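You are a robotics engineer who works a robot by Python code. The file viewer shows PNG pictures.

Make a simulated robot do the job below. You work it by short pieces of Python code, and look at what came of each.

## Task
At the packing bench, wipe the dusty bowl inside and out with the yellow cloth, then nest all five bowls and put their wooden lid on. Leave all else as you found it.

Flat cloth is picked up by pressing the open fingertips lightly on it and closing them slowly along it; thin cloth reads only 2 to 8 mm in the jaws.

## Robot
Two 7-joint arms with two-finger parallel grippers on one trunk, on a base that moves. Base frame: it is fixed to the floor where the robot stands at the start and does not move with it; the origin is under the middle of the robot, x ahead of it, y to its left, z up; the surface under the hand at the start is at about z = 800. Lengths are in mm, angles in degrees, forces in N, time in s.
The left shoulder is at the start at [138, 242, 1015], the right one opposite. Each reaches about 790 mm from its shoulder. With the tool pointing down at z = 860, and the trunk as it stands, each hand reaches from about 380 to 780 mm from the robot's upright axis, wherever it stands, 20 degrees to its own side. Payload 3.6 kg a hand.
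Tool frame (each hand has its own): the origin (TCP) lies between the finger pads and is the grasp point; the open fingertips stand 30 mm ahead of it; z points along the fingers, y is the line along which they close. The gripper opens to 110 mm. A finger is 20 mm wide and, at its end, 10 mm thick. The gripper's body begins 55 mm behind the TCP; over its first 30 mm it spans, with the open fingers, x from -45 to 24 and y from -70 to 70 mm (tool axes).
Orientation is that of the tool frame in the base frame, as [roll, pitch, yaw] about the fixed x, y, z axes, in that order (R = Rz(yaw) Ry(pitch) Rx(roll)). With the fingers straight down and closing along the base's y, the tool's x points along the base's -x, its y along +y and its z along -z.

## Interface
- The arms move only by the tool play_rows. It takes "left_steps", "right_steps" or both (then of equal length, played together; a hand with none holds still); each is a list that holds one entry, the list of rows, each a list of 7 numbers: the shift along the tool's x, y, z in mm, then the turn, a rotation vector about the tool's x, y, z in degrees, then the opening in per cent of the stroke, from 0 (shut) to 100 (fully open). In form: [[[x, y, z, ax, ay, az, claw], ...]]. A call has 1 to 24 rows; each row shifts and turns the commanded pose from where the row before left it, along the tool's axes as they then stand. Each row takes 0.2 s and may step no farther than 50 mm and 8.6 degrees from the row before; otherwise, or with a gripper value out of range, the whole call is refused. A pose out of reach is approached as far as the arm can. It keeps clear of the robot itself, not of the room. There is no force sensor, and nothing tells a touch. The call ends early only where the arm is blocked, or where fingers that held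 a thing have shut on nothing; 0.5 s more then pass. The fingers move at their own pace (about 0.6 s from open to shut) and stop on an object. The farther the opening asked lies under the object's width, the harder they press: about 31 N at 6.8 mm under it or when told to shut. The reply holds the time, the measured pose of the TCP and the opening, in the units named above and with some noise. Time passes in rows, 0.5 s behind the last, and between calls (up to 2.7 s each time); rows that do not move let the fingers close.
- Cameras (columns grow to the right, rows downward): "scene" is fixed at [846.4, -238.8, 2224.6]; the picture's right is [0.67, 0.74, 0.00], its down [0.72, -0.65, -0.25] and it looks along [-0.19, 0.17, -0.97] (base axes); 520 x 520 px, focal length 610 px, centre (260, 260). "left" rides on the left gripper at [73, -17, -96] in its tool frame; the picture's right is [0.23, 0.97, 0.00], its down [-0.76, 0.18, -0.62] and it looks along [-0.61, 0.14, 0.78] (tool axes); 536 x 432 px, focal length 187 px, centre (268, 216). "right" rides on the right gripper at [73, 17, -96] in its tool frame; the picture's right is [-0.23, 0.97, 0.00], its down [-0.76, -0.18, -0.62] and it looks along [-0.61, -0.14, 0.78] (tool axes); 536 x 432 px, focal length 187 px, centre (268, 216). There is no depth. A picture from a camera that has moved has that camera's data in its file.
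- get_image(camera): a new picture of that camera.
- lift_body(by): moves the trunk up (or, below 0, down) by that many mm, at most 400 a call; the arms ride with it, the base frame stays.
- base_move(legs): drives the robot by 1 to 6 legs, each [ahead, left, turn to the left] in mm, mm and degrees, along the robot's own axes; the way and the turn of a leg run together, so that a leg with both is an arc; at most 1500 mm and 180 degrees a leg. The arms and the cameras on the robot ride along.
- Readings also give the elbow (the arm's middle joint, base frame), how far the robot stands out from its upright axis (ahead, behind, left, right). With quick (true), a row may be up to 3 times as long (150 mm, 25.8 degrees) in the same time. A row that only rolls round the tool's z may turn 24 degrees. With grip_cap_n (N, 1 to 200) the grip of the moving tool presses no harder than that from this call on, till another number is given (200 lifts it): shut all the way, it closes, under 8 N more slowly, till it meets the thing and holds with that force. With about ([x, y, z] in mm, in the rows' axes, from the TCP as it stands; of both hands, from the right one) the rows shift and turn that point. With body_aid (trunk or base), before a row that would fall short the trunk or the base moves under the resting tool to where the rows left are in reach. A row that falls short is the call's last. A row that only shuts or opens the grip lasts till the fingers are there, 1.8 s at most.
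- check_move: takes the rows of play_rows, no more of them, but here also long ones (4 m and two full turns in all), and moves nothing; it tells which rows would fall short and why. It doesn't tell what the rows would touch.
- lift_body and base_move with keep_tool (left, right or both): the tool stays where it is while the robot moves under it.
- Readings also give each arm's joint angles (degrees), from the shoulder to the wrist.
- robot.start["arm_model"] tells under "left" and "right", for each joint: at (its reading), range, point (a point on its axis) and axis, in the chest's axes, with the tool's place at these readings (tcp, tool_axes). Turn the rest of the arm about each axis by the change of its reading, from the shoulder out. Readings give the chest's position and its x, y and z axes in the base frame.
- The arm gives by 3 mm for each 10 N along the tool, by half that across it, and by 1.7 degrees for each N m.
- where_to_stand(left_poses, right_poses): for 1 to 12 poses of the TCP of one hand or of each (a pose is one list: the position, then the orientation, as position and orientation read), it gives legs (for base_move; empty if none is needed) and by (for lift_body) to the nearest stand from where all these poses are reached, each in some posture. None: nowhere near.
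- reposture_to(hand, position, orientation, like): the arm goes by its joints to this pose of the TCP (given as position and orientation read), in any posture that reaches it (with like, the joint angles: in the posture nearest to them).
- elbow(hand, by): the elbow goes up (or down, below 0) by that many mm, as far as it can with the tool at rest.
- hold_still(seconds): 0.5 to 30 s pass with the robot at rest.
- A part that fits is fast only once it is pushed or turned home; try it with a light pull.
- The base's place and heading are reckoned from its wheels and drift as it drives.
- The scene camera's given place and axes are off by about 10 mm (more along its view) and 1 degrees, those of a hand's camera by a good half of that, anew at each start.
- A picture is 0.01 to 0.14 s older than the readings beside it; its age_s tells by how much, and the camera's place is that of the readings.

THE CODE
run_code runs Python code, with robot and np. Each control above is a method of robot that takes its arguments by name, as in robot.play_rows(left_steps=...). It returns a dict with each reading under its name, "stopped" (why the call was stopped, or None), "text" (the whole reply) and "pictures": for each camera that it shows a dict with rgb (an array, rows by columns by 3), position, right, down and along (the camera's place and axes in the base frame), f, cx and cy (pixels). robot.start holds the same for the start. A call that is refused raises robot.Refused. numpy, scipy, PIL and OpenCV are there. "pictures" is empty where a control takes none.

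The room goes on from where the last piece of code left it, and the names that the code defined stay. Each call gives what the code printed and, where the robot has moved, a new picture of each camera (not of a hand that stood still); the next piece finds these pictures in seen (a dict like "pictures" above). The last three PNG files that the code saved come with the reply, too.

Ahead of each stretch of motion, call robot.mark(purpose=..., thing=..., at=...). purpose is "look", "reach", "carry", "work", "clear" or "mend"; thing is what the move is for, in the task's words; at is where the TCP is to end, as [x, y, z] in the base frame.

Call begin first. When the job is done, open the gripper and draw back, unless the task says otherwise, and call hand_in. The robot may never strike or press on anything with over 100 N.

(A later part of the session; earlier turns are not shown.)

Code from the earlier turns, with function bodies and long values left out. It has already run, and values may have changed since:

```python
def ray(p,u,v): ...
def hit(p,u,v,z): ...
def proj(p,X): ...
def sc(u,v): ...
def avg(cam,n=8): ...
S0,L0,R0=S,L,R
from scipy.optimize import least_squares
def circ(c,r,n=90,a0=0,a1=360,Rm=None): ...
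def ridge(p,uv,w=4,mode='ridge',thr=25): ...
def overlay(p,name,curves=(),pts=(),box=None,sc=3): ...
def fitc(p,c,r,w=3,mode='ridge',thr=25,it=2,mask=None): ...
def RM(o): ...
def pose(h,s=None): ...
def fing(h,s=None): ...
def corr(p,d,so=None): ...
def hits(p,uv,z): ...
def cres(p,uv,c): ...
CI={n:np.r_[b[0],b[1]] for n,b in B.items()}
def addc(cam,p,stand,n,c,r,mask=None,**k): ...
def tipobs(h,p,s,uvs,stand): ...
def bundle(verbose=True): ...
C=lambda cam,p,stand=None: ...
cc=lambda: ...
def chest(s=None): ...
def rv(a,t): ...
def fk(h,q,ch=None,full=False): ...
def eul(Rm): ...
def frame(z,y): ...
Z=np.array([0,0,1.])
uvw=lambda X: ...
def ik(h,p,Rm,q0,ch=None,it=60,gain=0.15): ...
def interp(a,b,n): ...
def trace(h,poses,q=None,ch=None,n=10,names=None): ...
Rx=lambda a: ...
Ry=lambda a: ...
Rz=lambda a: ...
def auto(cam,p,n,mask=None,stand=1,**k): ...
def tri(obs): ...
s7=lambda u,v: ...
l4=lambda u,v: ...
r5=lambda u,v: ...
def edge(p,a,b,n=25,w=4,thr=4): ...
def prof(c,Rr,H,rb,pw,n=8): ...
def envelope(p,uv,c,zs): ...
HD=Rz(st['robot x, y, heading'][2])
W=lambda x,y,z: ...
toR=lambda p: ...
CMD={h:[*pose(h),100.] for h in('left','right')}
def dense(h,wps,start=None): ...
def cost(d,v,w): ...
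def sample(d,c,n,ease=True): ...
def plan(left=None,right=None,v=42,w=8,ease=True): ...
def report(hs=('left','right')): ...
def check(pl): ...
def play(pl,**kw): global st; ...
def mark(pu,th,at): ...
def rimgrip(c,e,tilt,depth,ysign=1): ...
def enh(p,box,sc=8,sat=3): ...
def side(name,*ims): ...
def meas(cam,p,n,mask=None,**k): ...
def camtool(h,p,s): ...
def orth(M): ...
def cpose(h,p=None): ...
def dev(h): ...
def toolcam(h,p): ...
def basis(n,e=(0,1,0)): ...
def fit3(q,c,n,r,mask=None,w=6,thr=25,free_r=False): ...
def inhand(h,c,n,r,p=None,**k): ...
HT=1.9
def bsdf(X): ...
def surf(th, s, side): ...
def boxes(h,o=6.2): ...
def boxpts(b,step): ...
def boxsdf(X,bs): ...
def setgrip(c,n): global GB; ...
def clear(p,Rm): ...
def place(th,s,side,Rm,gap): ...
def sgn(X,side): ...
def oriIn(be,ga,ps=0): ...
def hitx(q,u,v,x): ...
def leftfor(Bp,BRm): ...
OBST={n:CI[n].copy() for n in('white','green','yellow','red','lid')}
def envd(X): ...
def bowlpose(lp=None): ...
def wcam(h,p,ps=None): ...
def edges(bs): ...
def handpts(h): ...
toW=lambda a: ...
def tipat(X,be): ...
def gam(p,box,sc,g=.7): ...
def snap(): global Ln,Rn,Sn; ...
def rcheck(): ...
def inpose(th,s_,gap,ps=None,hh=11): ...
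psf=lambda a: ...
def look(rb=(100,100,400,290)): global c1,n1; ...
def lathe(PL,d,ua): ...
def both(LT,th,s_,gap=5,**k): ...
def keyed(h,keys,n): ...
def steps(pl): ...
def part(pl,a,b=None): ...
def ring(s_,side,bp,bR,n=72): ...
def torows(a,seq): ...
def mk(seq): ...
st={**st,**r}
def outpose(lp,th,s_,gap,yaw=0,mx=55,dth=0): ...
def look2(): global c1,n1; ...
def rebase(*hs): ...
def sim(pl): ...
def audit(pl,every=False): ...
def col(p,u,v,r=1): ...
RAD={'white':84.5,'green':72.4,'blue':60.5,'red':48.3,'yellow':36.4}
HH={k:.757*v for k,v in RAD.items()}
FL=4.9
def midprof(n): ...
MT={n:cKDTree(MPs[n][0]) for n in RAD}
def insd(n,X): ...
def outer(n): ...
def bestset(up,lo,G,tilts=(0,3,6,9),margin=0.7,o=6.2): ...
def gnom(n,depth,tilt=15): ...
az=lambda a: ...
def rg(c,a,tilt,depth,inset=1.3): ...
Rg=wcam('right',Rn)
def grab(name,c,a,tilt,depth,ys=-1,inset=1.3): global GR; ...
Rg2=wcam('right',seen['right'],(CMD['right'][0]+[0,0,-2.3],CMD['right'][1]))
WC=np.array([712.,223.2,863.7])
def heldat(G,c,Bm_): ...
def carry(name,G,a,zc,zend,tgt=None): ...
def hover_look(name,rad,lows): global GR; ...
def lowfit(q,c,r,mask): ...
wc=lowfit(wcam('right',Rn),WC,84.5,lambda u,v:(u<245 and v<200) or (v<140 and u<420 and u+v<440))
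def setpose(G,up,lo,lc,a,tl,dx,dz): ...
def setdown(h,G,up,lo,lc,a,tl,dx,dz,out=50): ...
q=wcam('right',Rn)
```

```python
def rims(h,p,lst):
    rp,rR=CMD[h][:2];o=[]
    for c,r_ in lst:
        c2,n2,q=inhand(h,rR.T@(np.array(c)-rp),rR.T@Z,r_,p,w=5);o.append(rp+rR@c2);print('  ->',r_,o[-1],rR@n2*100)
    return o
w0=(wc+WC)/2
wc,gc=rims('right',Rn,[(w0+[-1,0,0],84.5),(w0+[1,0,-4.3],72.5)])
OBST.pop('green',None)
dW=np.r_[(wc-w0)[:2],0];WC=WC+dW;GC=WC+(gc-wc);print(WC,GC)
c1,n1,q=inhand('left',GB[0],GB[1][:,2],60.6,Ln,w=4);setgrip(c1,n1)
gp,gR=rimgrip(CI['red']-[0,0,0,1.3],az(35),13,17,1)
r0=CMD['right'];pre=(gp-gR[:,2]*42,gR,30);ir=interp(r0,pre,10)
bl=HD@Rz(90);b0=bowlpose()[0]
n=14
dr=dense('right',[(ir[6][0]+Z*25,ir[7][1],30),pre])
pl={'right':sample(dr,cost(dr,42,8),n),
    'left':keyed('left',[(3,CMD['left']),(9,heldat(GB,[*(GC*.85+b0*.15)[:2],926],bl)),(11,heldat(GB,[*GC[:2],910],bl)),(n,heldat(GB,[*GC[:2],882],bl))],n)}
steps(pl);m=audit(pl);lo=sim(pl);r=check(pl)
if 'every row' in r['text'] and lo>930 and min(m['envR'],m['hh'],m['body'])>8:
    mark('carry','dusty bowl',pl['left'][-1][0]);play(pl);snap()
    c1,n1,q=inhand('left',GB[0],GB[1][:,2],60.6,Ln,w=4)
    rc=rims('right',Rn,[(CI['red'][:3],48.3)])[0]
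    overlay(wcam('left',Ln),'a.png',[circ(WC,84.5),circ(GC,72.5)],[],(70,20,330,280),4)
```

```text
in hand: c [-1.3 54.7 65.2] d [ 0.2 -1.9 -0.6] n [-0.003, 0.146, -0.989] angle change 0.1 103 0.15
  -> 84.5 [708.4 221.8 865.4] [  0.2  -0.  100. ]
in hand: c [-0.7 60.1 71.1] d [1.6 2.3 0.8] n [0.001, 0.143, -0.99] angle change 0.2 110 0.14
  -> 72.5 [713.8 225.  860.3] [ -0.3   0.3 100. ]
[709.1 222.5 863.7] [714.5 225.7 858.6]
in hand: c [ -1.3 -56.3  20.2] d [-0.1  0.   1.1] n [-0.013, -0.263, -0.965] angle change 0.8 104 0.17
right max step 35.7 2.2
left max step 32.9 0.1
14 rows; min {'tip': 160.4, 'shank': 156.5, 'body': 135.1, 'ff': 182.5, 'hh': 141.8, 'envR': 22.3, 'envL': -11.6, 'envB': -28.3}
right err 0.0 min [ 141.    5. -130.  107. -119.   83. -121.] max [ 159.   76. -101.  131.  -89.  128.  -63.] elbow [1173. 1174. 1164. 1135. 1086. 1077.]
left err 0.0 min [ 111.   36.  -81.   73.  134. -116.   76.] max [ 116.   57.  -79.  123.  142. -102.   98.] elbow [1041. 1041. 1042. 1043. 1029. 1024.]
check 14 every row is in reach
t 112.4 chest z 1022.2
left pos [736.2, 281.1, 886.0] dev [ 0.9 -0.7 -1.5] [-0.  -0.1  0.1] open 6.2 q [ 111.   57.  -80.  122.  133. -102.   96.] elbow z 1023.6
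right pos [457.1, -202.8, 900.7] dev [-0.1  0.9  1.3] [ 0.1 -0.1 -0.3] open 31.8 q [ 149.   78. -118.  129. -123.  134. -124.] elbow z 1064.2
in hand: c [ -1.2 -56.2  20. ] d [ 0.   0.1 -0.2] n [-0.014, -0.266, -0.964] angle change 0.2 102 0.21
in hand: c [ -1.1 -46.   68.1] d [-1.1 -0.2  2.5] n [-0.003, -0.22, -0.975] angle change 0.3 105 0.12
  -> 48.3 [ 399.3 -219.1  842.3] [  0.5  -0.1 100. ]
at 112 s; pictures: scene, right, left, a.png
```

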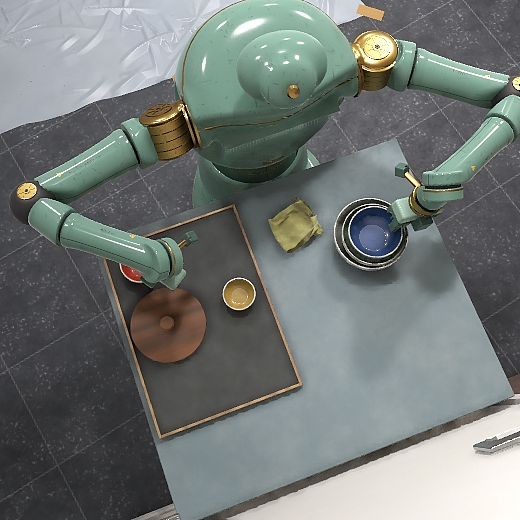

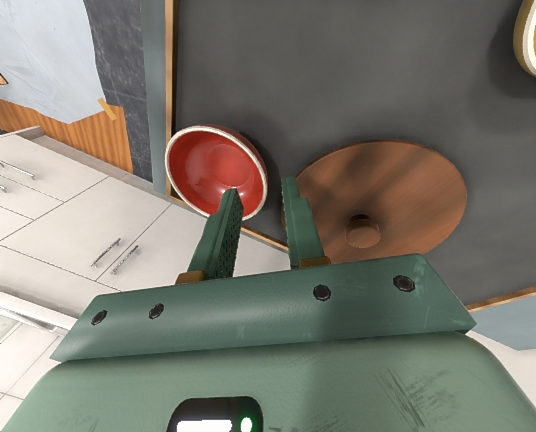

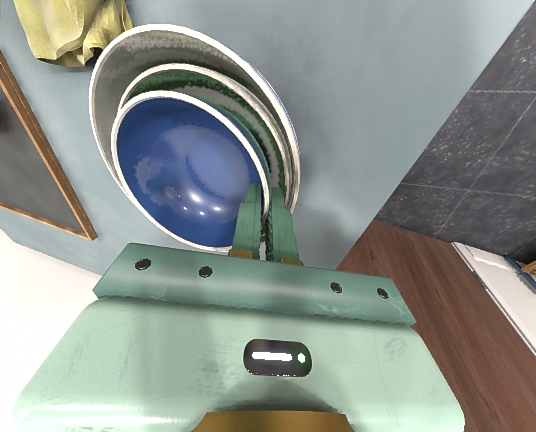

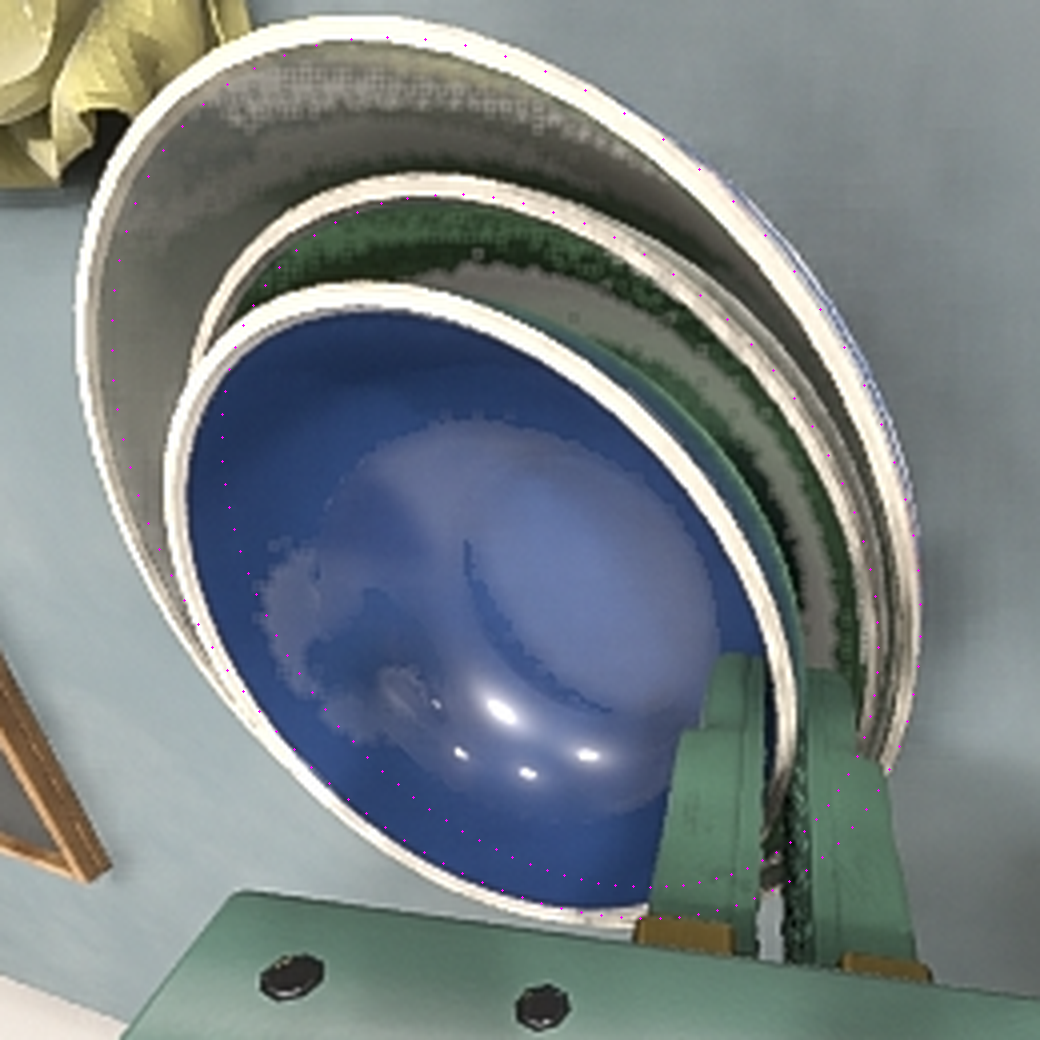

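```python
Rl=wcam('right',Rn)
setgrip(c1,n1);q=wcam('left',Ln)
wl=rims('left',Ln,[(WC+[0,-2,1],84.5)])[0]
print(wl-WC)
gl=lowfit(q,GC+(wl-WC),72.5,lambda u,v:v<88 or (u>225 and v<125))
bestset('blue','green',GB,tilts=(2,3,4,5,6))
overlay(q,'a.png',[circ(wl,84.5),circ(gl,72.5)],[],(70,20,330,280),4)
```

```text
in hand: c [  2.6 -58.6  35.7] d [ 0.6 -0.2 -3. ] n [-0.022, -0.259, -0.966] angle change 0.6 86 0.21
  -> 84.5 [708.7 221.4 867.6] [  1.    0.1 100. ]
[-0.4 -1.2  3.9]
low [713.6 225.4 864.5] [-0.6  0.9  1.9] 21 0.36
blue seat -4.1 [(2, -6.0, 4.5), (3, -4.5, 3.5), (4, -1.0, 2.5), (5, 0.0, 3.0), (6, 0.0, 4.0)]
at 112 s; pictures: a.png
```

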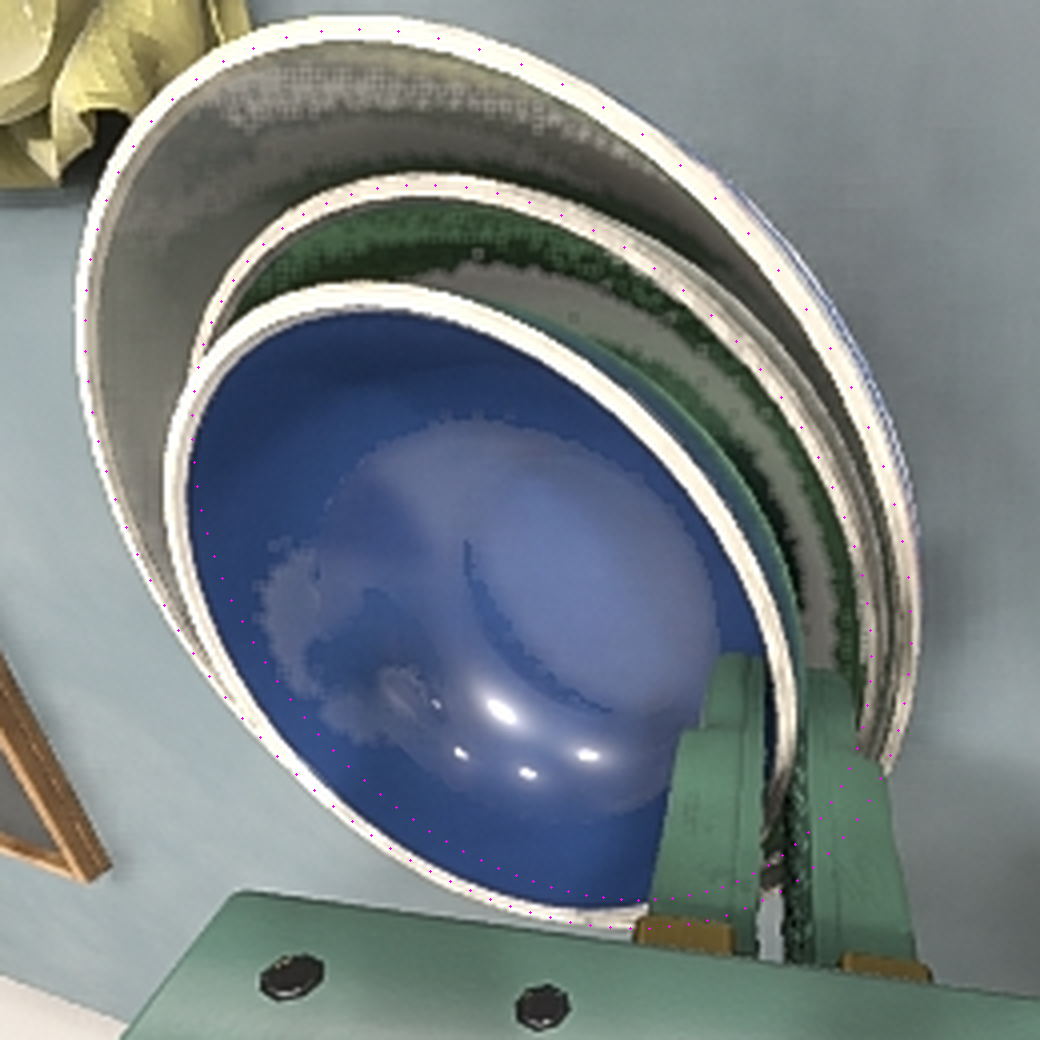

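```python
def setdown(h,G,up,lo,lc,a,tl,dx,dz,out=50,sh=2.):
    s1=setpose(G,up,lo,lc,a,tl,dx,dz);s0=CMD[h];z=s1[1][:,2]
    mid=interp(s0,s1,2)[0]
    mark('carry',('dusty' if up=='blue' else up)+' bowl',s1[0])
    if not play({h:[(np.r_[s1[0][:2],mid[0][2]],s1[1],0),(s1[0]+Z*4,s1[1],0),(s1[0]+Z*1,s1[1],0),s1]}): return
    c2,n2,q=inhand(h,G[0],G[1][:,2],RAD[up],w=3)
    p_=s1[0]-az(a)*sh
    mark('clear',('dusty' if up=='blue' else up)+' bowl',p_-z*20+Z*(out-20))
    return play({h:[(s1[0]-az(a)*sh/2,s1[1],11.3),(p_-z*1,s1[1],11.3),(p_-z*3,s1[1],11.3),(p_-z*8+Z*2,s1[1],11.3),(p_-z*16+Z*9,s1[1],11.3),(p_-z*20+Z*(out-20),s1[1],11.3)]})
gl=np.array([713.8,225,863.])
setdown('left',GB,'blue','green',gl,90,4,-2,3.5,out=55)
snap();wl,gl,bl_=rims('left',Ln,[(wl,84.5),(gl,72.5),(gl-az(90)*4-Z*4.5,60.5)])
overlay(wcam('left',Ln),'a.png',[circ(wl,84.5),circ(gl,72.5),circ(bl_,60.5)],[],(70,20,330,280),4)
```

```text
t 113.6 chest z 1022.1
left pos [732.8, 275.1, 868.4] dev [ 0.7 -0.9 -1.7] [ 0.2 -0.   0.2] open 6.2 q [ 111.   54.  -83.  123.  130. -103.  100.] elbow z 1021.8
right pos [457.0, -203.3, 900.2] dev [-0.3 -0.3  1.5] [-0.1  0.1 -0.4] open 31.8 q [ 149.   77. -118.  129. -123.  134. -124.] elbow z 1064.2
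in hand: c [ -1.5 -56.4  19.7] d [-0.3 -0.2 -0.3] n [-0.023, -0.268, -0.963] angle change 0.5 99 0.16
t 115.3 chest z 1022.1
left pos [735.7, 275.5, 925.3] dev [ 2.4 -3.2  0.7] [0.2 0.  0.3] open 12.0 q [ 119.   53.  -82.  120.  142. -109.  102.] elbow z 1053.3
right pos [457.0, -203.4, 900.1] dev [-0.3 -0.4  1.3] [-0.1  0.1 -0.4] open 31.8 q [ 149.   77. -118.  129. -123.  134. -124.] elbow z 1066.1
in hand: c [  3.3 -45.   69.5] d [0.7 3.6 0.9] n [-0.016, -0.195, -0.981] angle change 0.3 105 0.15
  -> 84.5 [709.4 224.7 866.1] [  0.4   0.2 100. ]
in hand: c [  0.1 -40.9  73.3] d [0.8 1.5 1.2] n [-0.016, -0.193, -0.981] angle change 0.4 104 0.14
  -> 72.5 [713.6 226.4 861.6] [  0.6   0.3 100. ]
in hand: c [ -0.2 -46.9  79. ] d [ 0.4 -1.5  1.6] n [-0.018, -0.198, -0.98] angle change 0.3 110 0.1
  -> 60.5 [711.3 219.8 857.2] [  0.5  -0.2 100. ]
at 115 s; pictures: scene, left, a.png
```

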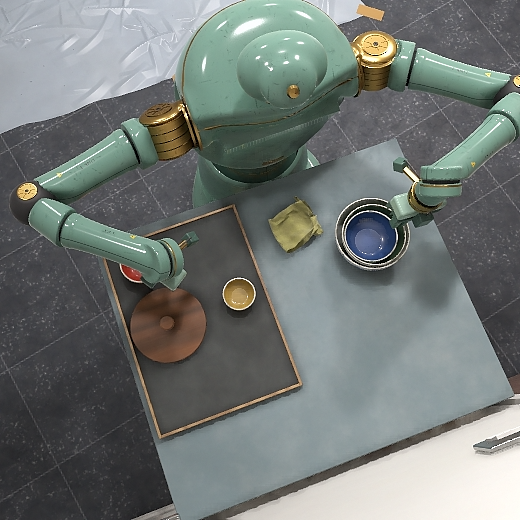

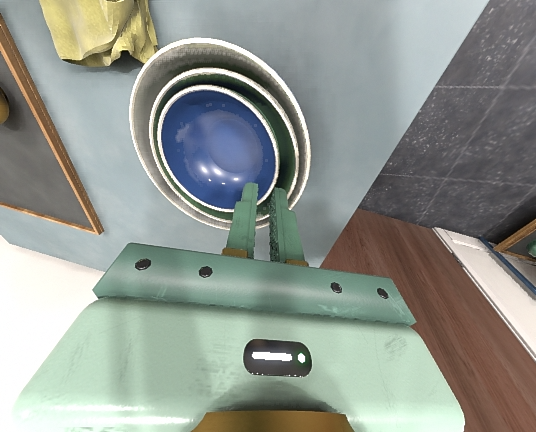

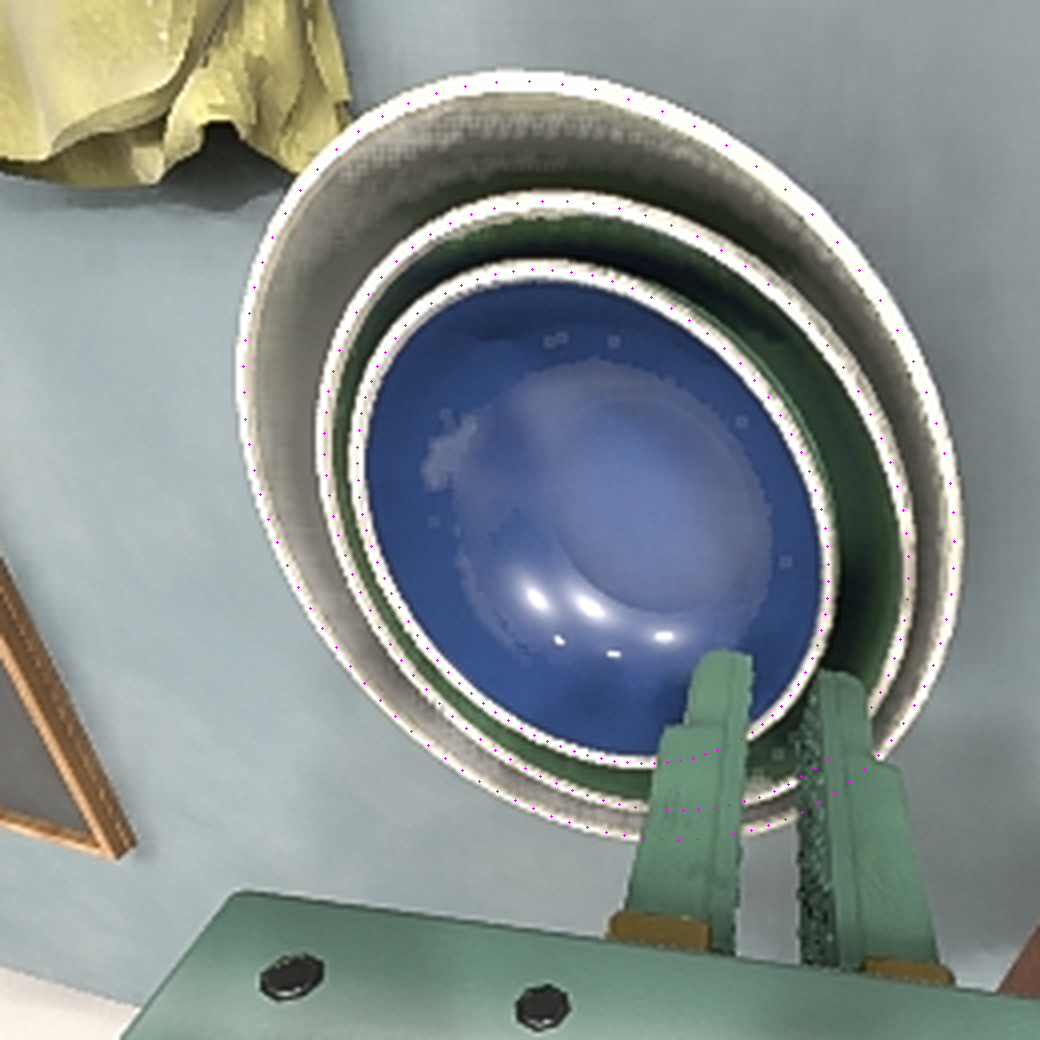

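```python
WC=np.array([709.8,223.2,863.7]);GC=WC+gl-wl;BC=WC+bl_-wl;OBST['white'][:3]=WC
def grab(name,c,a,tilt,depth,ys=-1,inset=1.3,left=None):
    global GR
    c=np.array(c,float);cc_=c.copy();cc_[3]-=inset;gp,gR=rimgrip(cc_,az(a),tilt,depth,ys)
    mark('reach',name+' bowl',gp)
    pl=plan(right=[(gp,gR,22)],left=left,v=22 if left is None else 42)
    if left is not None:
        if sim(pl)<930 or 'every row' not in check(pl)['text']: return False
    if not play(pl): return False
    c2,n2,q=inhand('right',gR.T@(c[:3]-gp),gR.T@Z,c[3])
    d=gp+gR@c2-c[:3]
    if np.linalg.norm(d)>5: return False
    gp=gp+d*.8
    play({'right':[(gp,gR,g) for g in(15,11,0,0)]})
    c2,n2,q=inhand('right',c2,n2,c[3]);GR=(c2,basis(n2,-c2+[0,0,10]));print(gp+gR@c2,gR@n2*100)
    return st['right_opening']>1.0
print(grab('red',np.r_[rc,48.3],35,13,17,1,left=[(W(470,350,975),CMD['left'][1],100)]))
```

```text
left err 0.0 min [ 120.   56.  -83.  110.  143. -129.   86.] max [ 127.   74.  -82.  120.  159. -110.  100.] elbow [1055. 1054. 1054.]
right err 0.0 min [ 140.   78. -118.  129. -127.  127. -123.] max [ 147.   81. -117.  131. -124.  133. -120.] elbow [1061. 1047. 1042.]
check 6 every row is in reach
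t 117.4 chest z 1022.2
left pos [792.0, 432.7, 974.9] dev [1.8 0.2 0.2] [0.  0.  0.4] open 110.0 q [ 126.   74.  -82.  110.  159. -130.   87.] elbow z 1053.0
right pos [446.7, -205.9, 857.6] dev [0.2 0.2 2.1] [-0.   0.1 -0.3] open 23.1 q [ 143.   81. -120.  132. -126.  127. -120.] elbow z 1044.2
in hand: c [  0.8 -45.1  24. ] d [0.8 0.7 0.5] n [0.001, -0.227, -0.974] angle change 0.1 84 0.15
t 119.0 chest z 1022.2
left pos [792.0, 432.6, 974.8] dev [ 1.8 -0.   0.1] [0.  0.  0.4] open 110.0 q [ 126.   74.  -82.  110.  159. -130.   87.] elbow z 1053.0
right pos [448.2, -206.2, 857.3] dev [-1.1  0.5  1.2] [ 0.   0.4 -0.2] open 4.6 q [ 143.   81. -120.  131. -126.  127. -120.] elbow z 1045.8
in hand: c [ -0.2 -45.7  24.4] d [-1.  -0.6  0.4] n [-0.003, -0.232, -0.973] angle change 0.4 64 0.17
[ 399.5 -218.6  840.9] [ -0.6  -0.5 100. ]
True
at 119 s; pictures: scene, right, left
```

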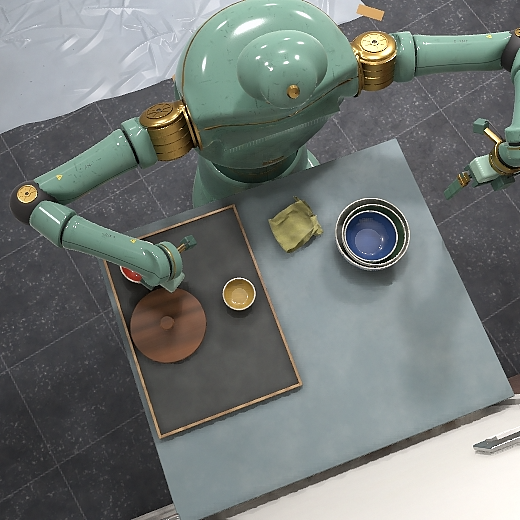

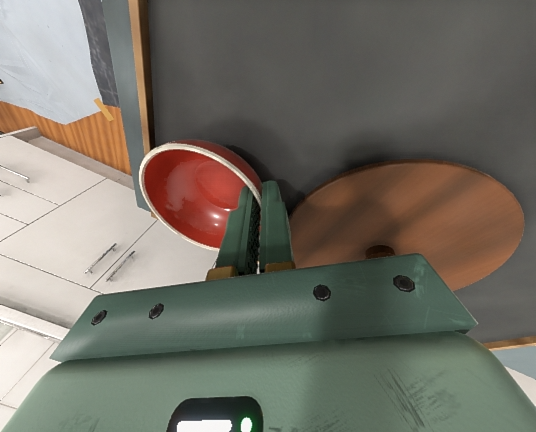

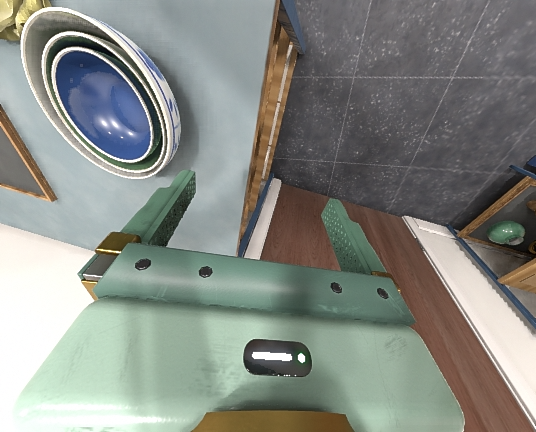

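```python
Rl2=wcam('right',seen['right'])
if carry('red',GR,-45,918,878,BC):
    hover_look('red',48.3,[np.r_[WC,84.5],np.r_[GC,72.5],np.r_[BC,60.5]])
    wr=rims('right',Rn,[(WC,84.5)])[0];print(wr-WC)
    bestset('red','blue',GR,tilts=(0,2,4),o=4.6)
```

```text
16 rows; min {'tip': 143.6, 'shank': 136.7, 'body': 98.9, 'ff': 225.3, 'hh': 182.2, 'envR': 28.2, 'envL': 142.9, 'envB': 120.0}
held clear 41 14
right max step 36.9 6.3
right err 0.0 min [ 117.    1. -119.   77. -126.  104. -122.] max [ 145.   80.  -87.  131. -100.  132.   -0.] elbow [1049. 1093. 1100. 1092. 1081. 1056. 1056.]
check 16 every row is in reach
t 122.7 chest z 1021.3
left pos [792.3, 432.7, 974.7] dev [2.1 0.1 0. ] [0.  0.  0.4] open 110.0 q [ 126.   74.  -82.  110.  159. -130.   87.] elbow z 1053.3
right pos [733.2, 173.3, 893.8] dev [ 1.5 -0.   0.9] [-0.4  0.3 -0. ] open 4.6 q [ 117.    1.  -88.   77. -104.  105.   -1.] elbow z 1061.3
in hand: c [ -0.2 -44.7  23. ] d [ 0.1  1.  -1.5] n [-0.013, -0.246, -0.969] angle change 1.0 84 0.18
held at [712.3 217.1 879.2] [ -1.5   0.9 100. ]
in hand: c [ -2.3 -47.2  38.4] d [-2.3  0.4 -1.2] n [-0.01, -0.23, -0.973] angle change 0.4 86 0.19
  -> 84.5 [707.9 221.7 864.8] [ -0.6  -0.4 100. ]
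[-1.9 -1.5  1.1]
red seat -4.3 [(0, -4.5, 0.5), (2, -3.0, 1.0), (4, -1.0, 2.0)]
at 123 s; pictures: scene, right, a.png
```

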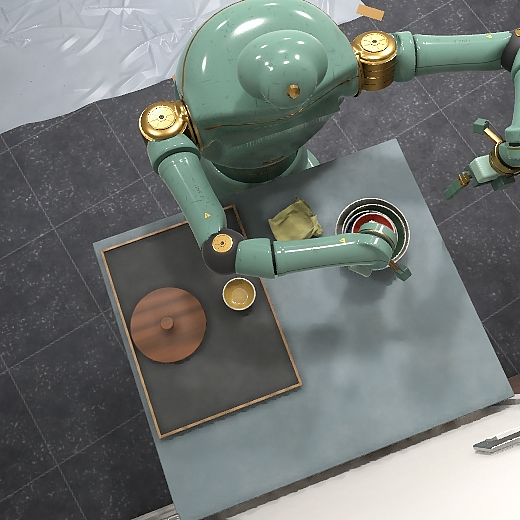

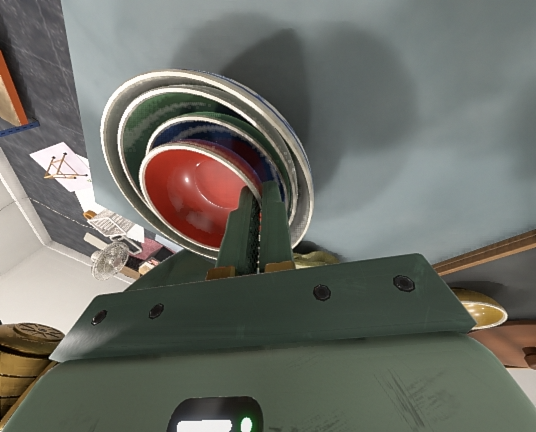

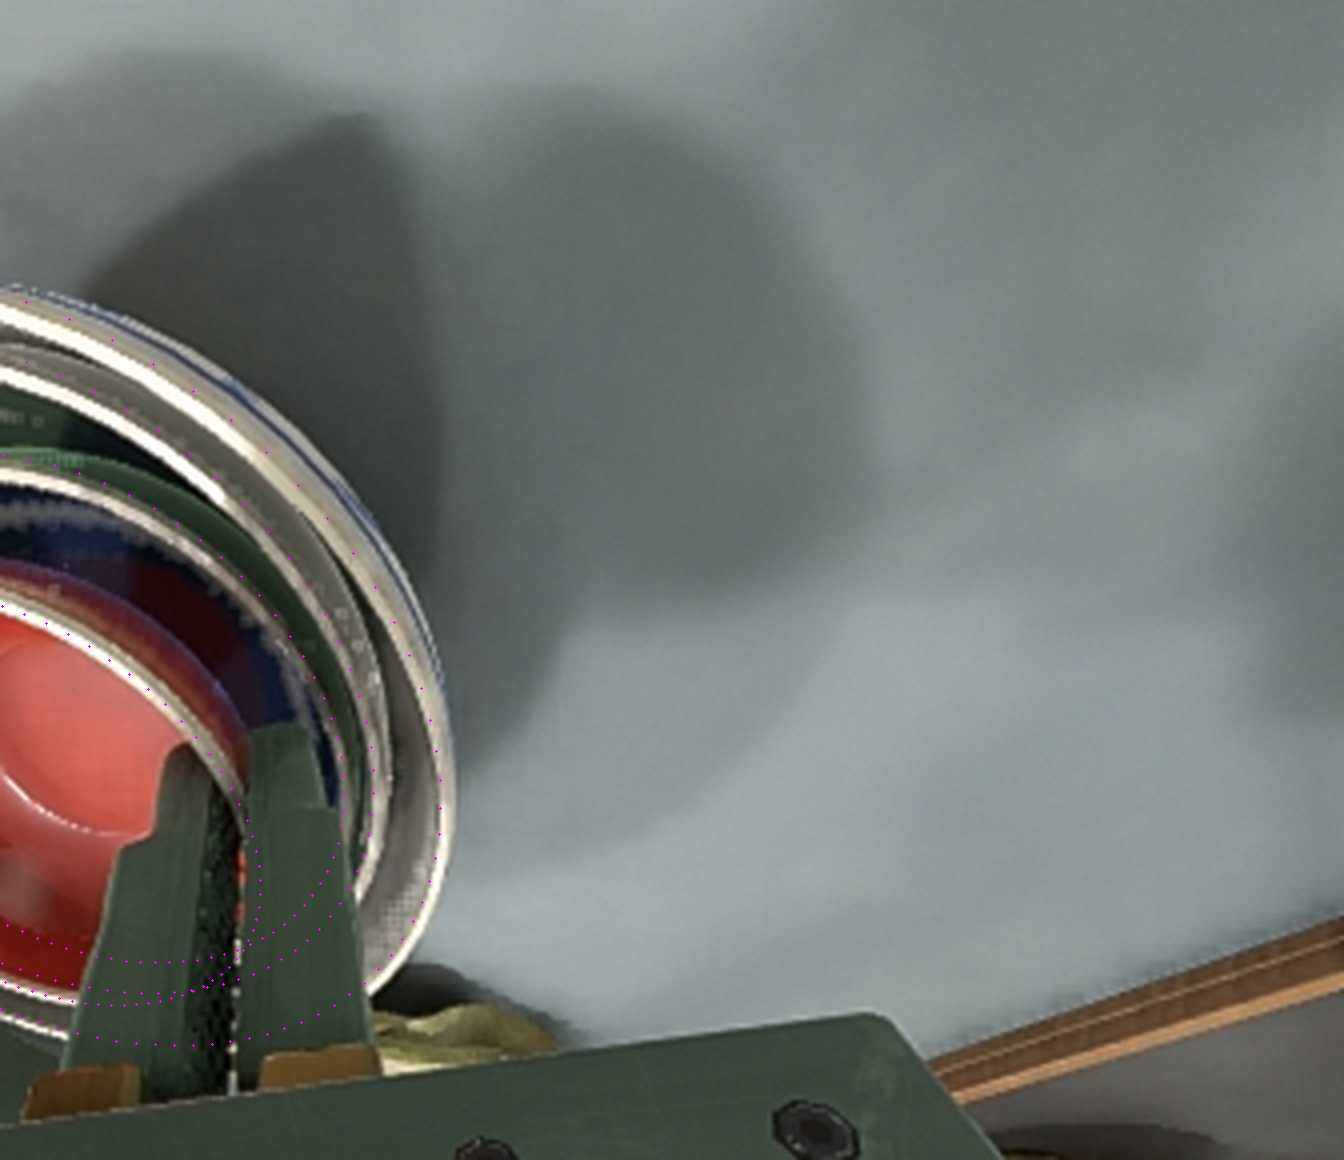

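```python
o=wr-WC
setdown('right',GR,'red','blue',BC+o,-45,2.5,-3,1.5,out=55,sh=2.5)
snap();w_,g_,b_,r_=rims('right',Rn,[(WC+o,84.5),(GC+o,72.5),(BC+o,60.5),(BC+o-az(-45)*5-Z*4.4,48.3)])
overlay(wcam('right',Rn),'a.png',[circ(w_,84.5),circ(g_,72.5),circ(b_,60.5),circ(r_,48.3)],[],(90,30,330,270),4)
```

```text
t 123.8 chest z 1021.4
left pos [792.2, 432.7, 974.7] dev [2.  0.1 0. ] [0.  0.  0.4] open 110.0 q [ 126.   74.  -82.  110.  159. -130.   87.] elbow z 1053.3
right pos [727.2, 176.5, 870.6] dev [ 0.3 -1.2  2.6] [ 0.3  0.3 -0.3] open 4.6 q [ 115.    0.  -90.   79. -106.  103.    2.] elbow z 1048.4
in hand: c [ -0.2 -45.7  23.6] d [-0.1 -1.   0.7] n [-0.006, -0.242, -0.97] angle change 0.5 85 0.09
t 125.4 chest z 1021.3
left pos [792.2, 432.7, 974.5] dev [ 2.1  0.2 -0.2] [0.  0.  0.4] open 110.0 q [ 126.   74.  -82.  110.  159. -130.   87.] elbow z 1053.3
right pos [730.9, 174.9, 921.9] dev [ 1.9 -3.1 -0. ] [-0.  -0.  -0.3] open 12.9 q [ 121.    0.  -88.   76. -103.  108.   -1.] elbow z 1081.9
in hand: c [  0.4 -39.9  64.3] d [ 0.1 -1.7 -1.1] n [-0.014, -0.197, -0.98] angle change 0.4 101 0.21
  -> 84.5 [707.4 223.1 866.2] [  0.1  -0.7 100. ]
in hand: c [  4.2 -36.5  67.7] d [-0.8  0.8 -2. ] n [-0.013, -0.203, -0.979] angle change 0.0 97 0.12
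  -> 72.5 [711.9 222.1 862.1] [  0.   -0.1 100. ]
in hand: c [  1.9 -31.4  71.2] d [ 1.6 -0.1 -1.8] n [-0.01, -0.2, -0.98] angle change 0.2 98 0.1
  -> 60.5 [711.4 217.2 857.7] [  0.4  -0.2 100. ]
in hand: c [  0.1 -32.8  74.9] d [-0.2  2.5 -3.4] n [-0.013, -0.202, -0.979] angle change 0.1 94 0.12
  -> 48.3 [708.9 218.5 854.4] [ -0.   -0.1 100. ]
at 125 s; pictures: scene, right, a.png
```

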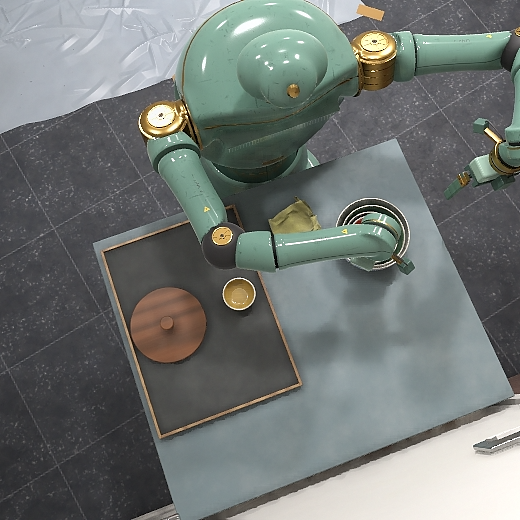

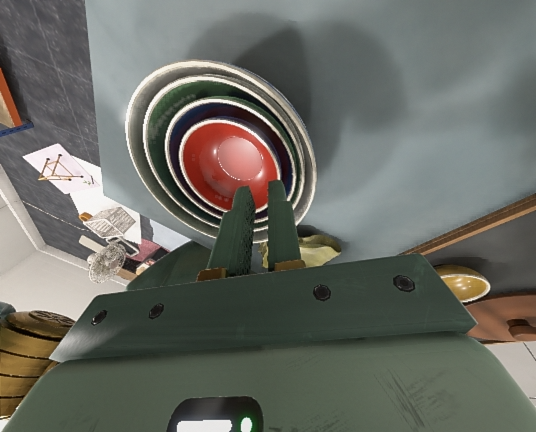

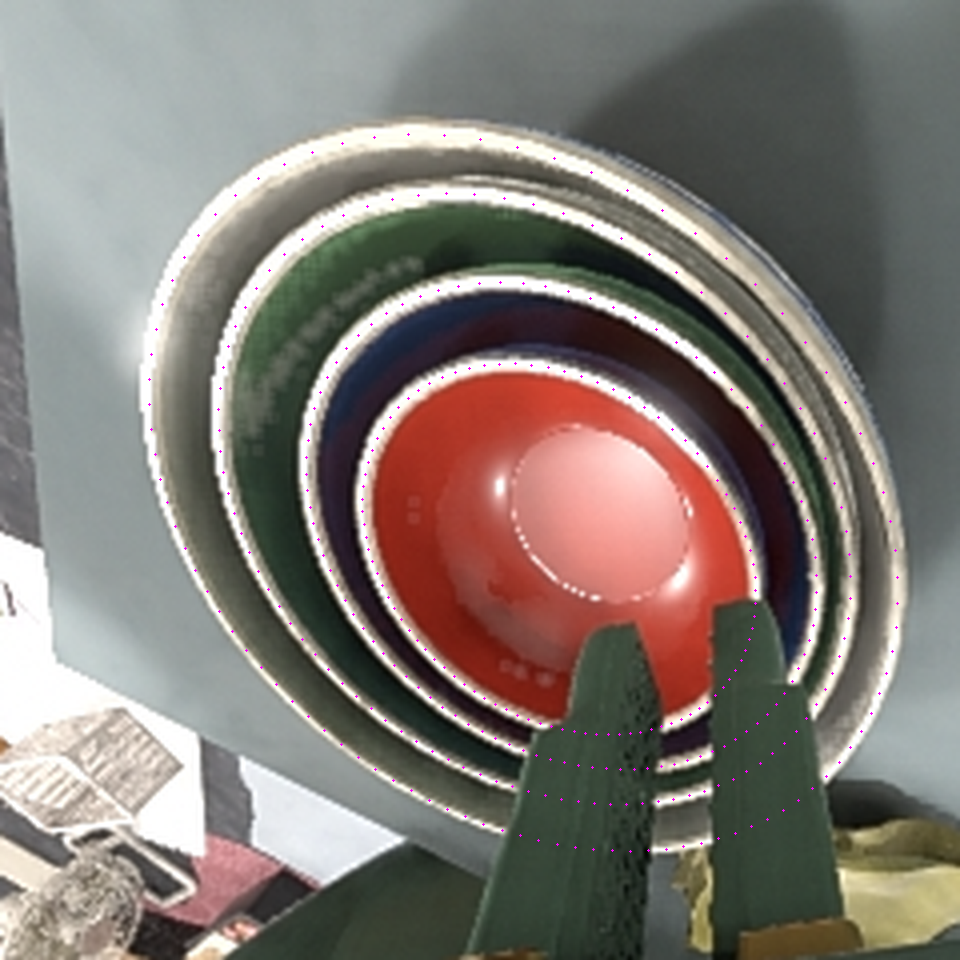

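```python
WC=np.r_[(w_[:2]+wr[:2])/2,865];GC,BC,RC=WC+g_-w_,WC+b_-w_,WC+r_-w_
gp,gR=rimgrip(CI['yellow']-[0,0,0,1.3],az(-45),14,14,1)
r0=CMD['right'];pre=(gp-gR[:,2]*40,gR,28);ir=interp(r0,pre,10)
pl=plan(right=[(ir[6][0]+Z*24,ir[7][1],28),pre])
steps(pl);m=audit(pl);lo=sim(pl);r=check(pl)
if 'every row' in r['text'] and lo>930 and m['envR']>8:
    mark('reach','yellow bowl',gp);play(pl);snap()
    yc_=rims('right',Rn,[(CI['yellow'][:3],36.5)])[0]
    Rl3=wcam('right',Rn)
    if np.linalg.norm(yc_-CI['yellow'][:3])<6: print(grab('yellow',np.r_[yc_,36.5],-45,14,14,1))
```

```text
right max step 39.5 0.3
10 rows; min {'tip': 154.5, 'shank': 149.5, 'body': 117.1, 'ff': 234.9, 'hh': 194.2, 'envR': 23.1, 'envL': 142.9, 'envB': 70.2}
right err 0.0 min [ 121.    3.  -97.   80. -104.  107.  -32.] max [ 123.   53.  -88.  102. -101.  111.   -1.] elbow [1079. 1077. 1071. 1058. 1058.]
check 10 every row is in reach
t 127.8 chest z 1020.9
left pos [792.1, 432.6, 974.8] dev [1.9 0.1 0.1] [0.  0.  0.4] open 110.0 q [ 126.   74.  -82.  110.  159. -130.   87.] elbow z 1050.7
right pos [624.2, -139.6, 891.6] dev [-1.4 -0.8  3.5] [0.  0.2 0.2] open 29.6 q [ 122.   53.  -95.  102. -105.  112.  -32.] elbow z 1058.9
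in hand: c [ -1.3 -31.9  67.1] d [-1.3  2.4  2.6] n [-0.0, -0.239, -0.971] angle change 0.2 106 0.09
  -> 36.5 [606.5 -98.  829.3] [  0.1  -0.3 100. ]
t 128.7 chest z 1020.9
left pos [792.1, 432.6, 974.9] dev [ 1.9 -0.1  0.1] [0.  0.  0.4] open 110.0 q [ 126.   74.  -82.  110.  159. -130.   87.] elbow z 1052.5
right pos [622.0, -132.6, 848.2] dev [0.5 0.5 2.7] [-0.1  0.3  0.2] open 23.7 q [ 116.   53.  -95.  104. -106.  106.  -28.] elbow z 1035.9
in hand: c [ -1.6 -34.9  23.3] d [-1.6 -0.7 -1.2] n [0.002, -0.238, -0.971] angle change 0.2 102 0.14
t 129.6 chest z 1020.9
left pos [792.0, 432.6, 974.7] dev [ 1.9  0.1 -0. ] [0.  0.  0.4] open 110.0 q [ 126.   74.  -82.  110.  159. -130.   87.] elbow z 1052.8
right pos [620.3, -132.7, 849.5] dev [-0.4  0.7  3.7] [0.1 0.3 0. ] open 4.8 q [ 116.   54.  -95.  104. -106.  107.  -28.] elbow z 1036.8
in hand: c [ -1.6 -34.5  26.8] d [-0.   0.4  3.4] n [0.014, -0.253, -0.967] angle change 1.1 81 0.18
[603.4 -98.  828.2] [  0.9   1.6 100. ]
True
at 130 s; pictures: scene, right
```

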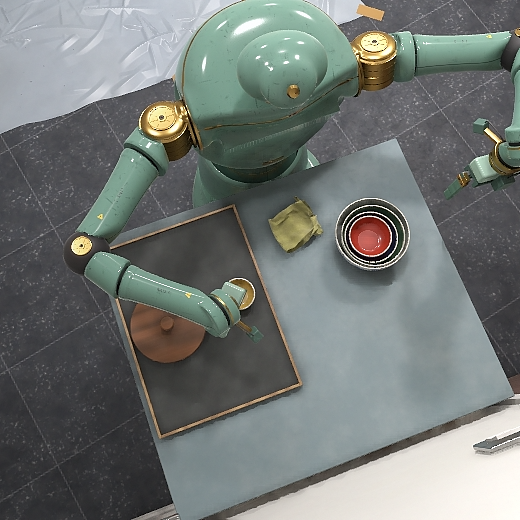

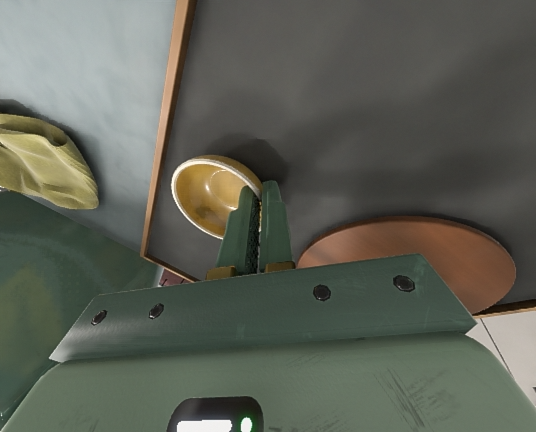

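```python
CMD['right'][0]=CMD['right'][0]+Z*2
if carry('yellow',GR,-45,910,874,RC):
    hover_look('yellow',36.5,[])
    wr,rr=rims('right',Rn,[(WC,84.5),(GC,72.5)]);print(wr-WC,rr-GC)
    bestset('yellow','red',GR,tilts=(0,2,4),o=4.8)
    o=(wr-WC+rr-GC)/2;rp,rR=CMD['right'][:2]
    overlay(wcam('right',Rn),'a.png',[circ(WC+o,84.5),circ(GC+o,72.5),circ(BC+o,60.5),circ(RC+o,48.3),circ(rp+rR@GR[0],36.5,Rm=rR@GR[1])],[],(90,30,340,270),4)
```

```text
12 rows; min {'tip': 139.6, 'shank': 132.7, 'body': 93.8, 'ff': 223.7, 'hh': 180.7, 'envR': 34.5, 'envL': 142.9, 'envB': 120.0}
held clear 46 19
right max step 37.9 0.3
right err 0.0 min [ 116.    2.  -95.   80. -105.  102.  -29.] max [ 123.   53.  -86.  104. -101.  113.    4.] elbow [1044. 1074. 1075. 1070. 1053.]
check 12 every row is in reach
t 132.4 chest z 1020.9
left pos [792.2, 432.6, 974.8] dev [2. 0. 0.] [0.  0.  0.4] open 110.0 q [ 126.   74.  -82.  110.  159. -130.   87.] elbow z 1054.5
right pos [725.7, 183.4, 891.3] dev [0.9 0.2 0.5] [-0.1  0.2  0. ] open 4.3 q [ 116.    2.  -87.   80. -105.  103.    5.] elbow z 1052.4
in hand: c [  0.1 -31.9  23.5] d [ 1.7  2.6 -3.3] n [-0.01, -0.356, -0.934] angle change 6.4 78 0.25
held at [711.9 215.2 876.6] [-6.1  9.2 99.4]
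in hand: c [ -0.4 -35.3  34.2] d [ 1.   1.6 -2.5] n [0.008, -0.251, -0.968] angle change 0.4 91 0.23
  -> 84.5 [709.4 220.7 867. ] [ -0.5  -0.4 100. ]
in hand: c [  3.4 -31.7  37.7] d [ 1.   1.7 -2.5] n [0.011, -0.254, -0.967] angle change 0.2 99 0.13
  -> 72.5 [713.9 219.7 862.8] [ -0.4   0.1 100. ]
[ 1.7 -1.7  2. ] [ 1.7 -1.7  2. ]
yellow seat -4.1 [(0, -4.0, 2.0), (2, -3.5, 1.0), (4, -2.0, 1.5)]
at 132 s; pictures: scene, right, a.png
```

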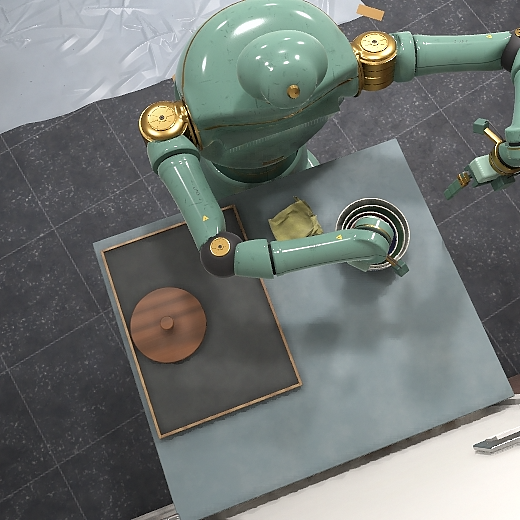

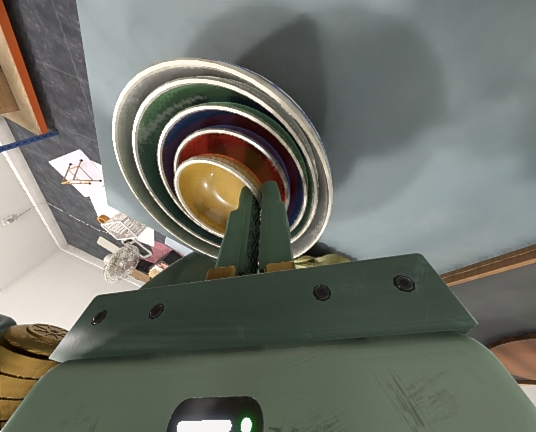

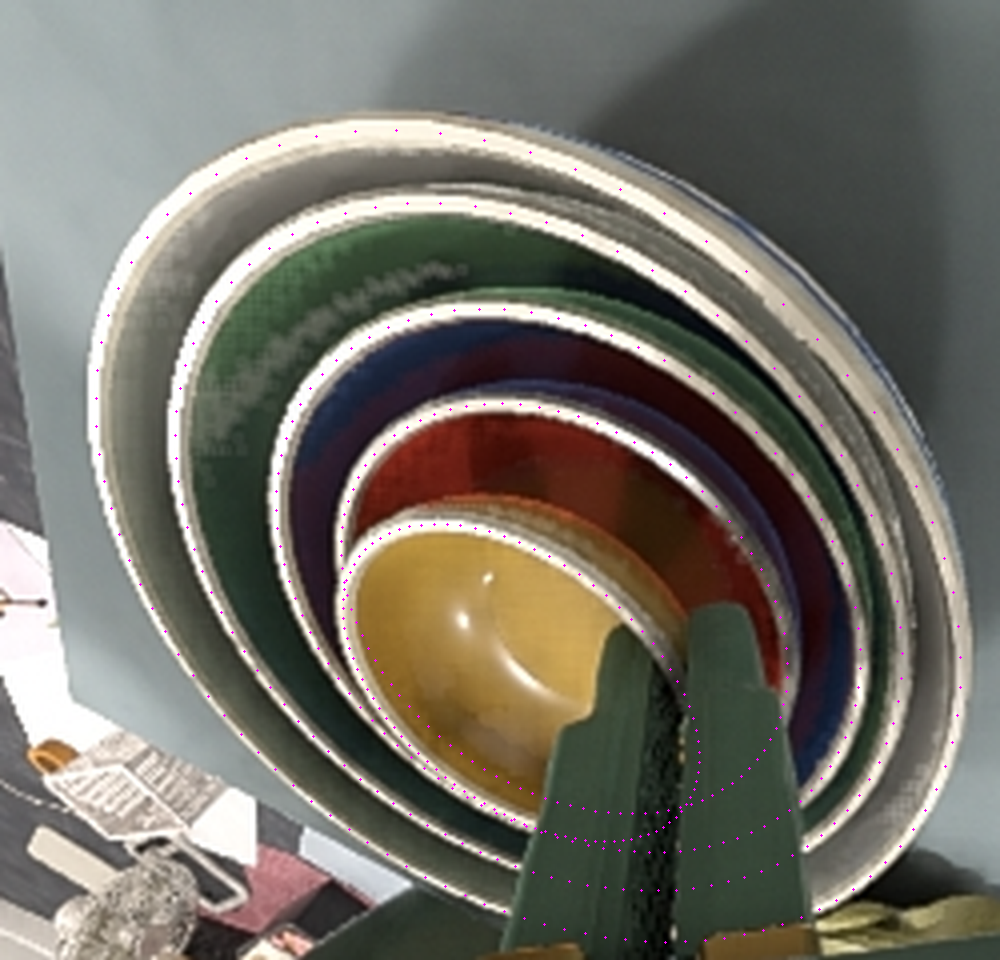

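```python
setdown('right',GR,'yellow','red',RC+o,-45,3.5,-2.5,1.3,out=58,sh=2.5)
snap();w_,g_,b_,r_,y_=rims('right',Rn,[(WC+o,84.5),(GC+o,72.5),(BC+o,60.5),(RC+o,48.3),(RC+o-az(-45)*4-Z*4,36.4)])
overlay(wcam('right',Rn),'a.png',[circ(w_,84.5),circ(g_,72.5),circ(b_,60.5),circ(r_,48.3),circ(y_,36.4)],[],(90,30,330,270),4)
side('b.png',gam(Rg,(100,180,180,250),7,1),gam(Rg2,(70,210,150,280),7,1))
side('c.png',gam(Rl,(325,195,405,265),7,1),gam(R0,(245,195,295,240),11,1))
```

```text
t 133.4 chest z 1021.0
left pos [792.0, 432.7, 974.9] dev [1.8 0.1 0.1] [ 0.  -0.   0.4] open 110.0 q [ 126.   74.  -82.  110.  159. -130.   87.] elbow z 1054.5
right pos [723.2, 186.7, 867.8] dev [-0.9  0.9  0.9] [ 0.1  0.3 -0. ] open 4.2 q [ 112.    1.  -88.   79. -104.  101.    1.] elbow z 1031.4
in hand: c [ -0.5 -33.3  25.7] d [-0.7 -1.4  2.2] n [-0.013, -0.336, -0.942] angle change 1.2 80 0.06
t 135.0 chest z 1020.9
left pos [792.2, 432.7, 974.6] dev [ 2.1  0.2 -0.2] [0.  0.  0.4] open 110.0 q [ 126.   74.  -82.  110.  159. -130.   87.] elbow z 1055.1
right pos [728.7, 181.9, 921.9] dev [ 2.1  0.1 -0.7] [ 0.1  0.3 -0.1] open 12.3 q [ 118.    0.  -86.   75. -101.  107.   -2.] elbow z 1066.8
in hand: c [  0.2 -25.3  66.2] d [-0.7 -2.2  1. ] n [-0.017, -0.297, -0.955] angle change 0.4 94 0.15
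  -> 84.5 [707.8 222.6 866.7] [ -0.6  -0.4 100. ]
in hand: c [  3.9 -21.5  69.3] d [-0.7 -2.1  1. ] n [-0.016, -0.302, -0.953] angle change 0.4 100 0.13
  -> 72.5 [712.3 221.6 862.5] [ -0.7   0.1 100. ]
in hand: c [  1.6 -16.   72.1] d [-0.7 -2.   0.9] n [-0.012, -0.301, -0.954] angle change 0.2 99 0.11
  -> 60.5 [711.9 216.6 858.2] [ -0.3   0.2 100. ]
in hand: c [  0.1 -14.2  75. ] d [-0.3  0.8 -0.1] n [-0.015, -0.3, -0.954] angle change 0.3 99 0.12
  -> 48.3 [710.9 215.2 855. ] [ -0.5  -0.1 100. ]
in hand: c [ -0.3 -19.5  81.1] d [-0.8 -1.9  1. ] n [-0.015, -0.304, -0.953] angle change 0.5 96 0.11
  -> 36.4 [707.7 221.4 850.8] [ -0.7   0.3 100. ]
at 135 s; pictures: scene, right, a.png, b.png, c.png
```

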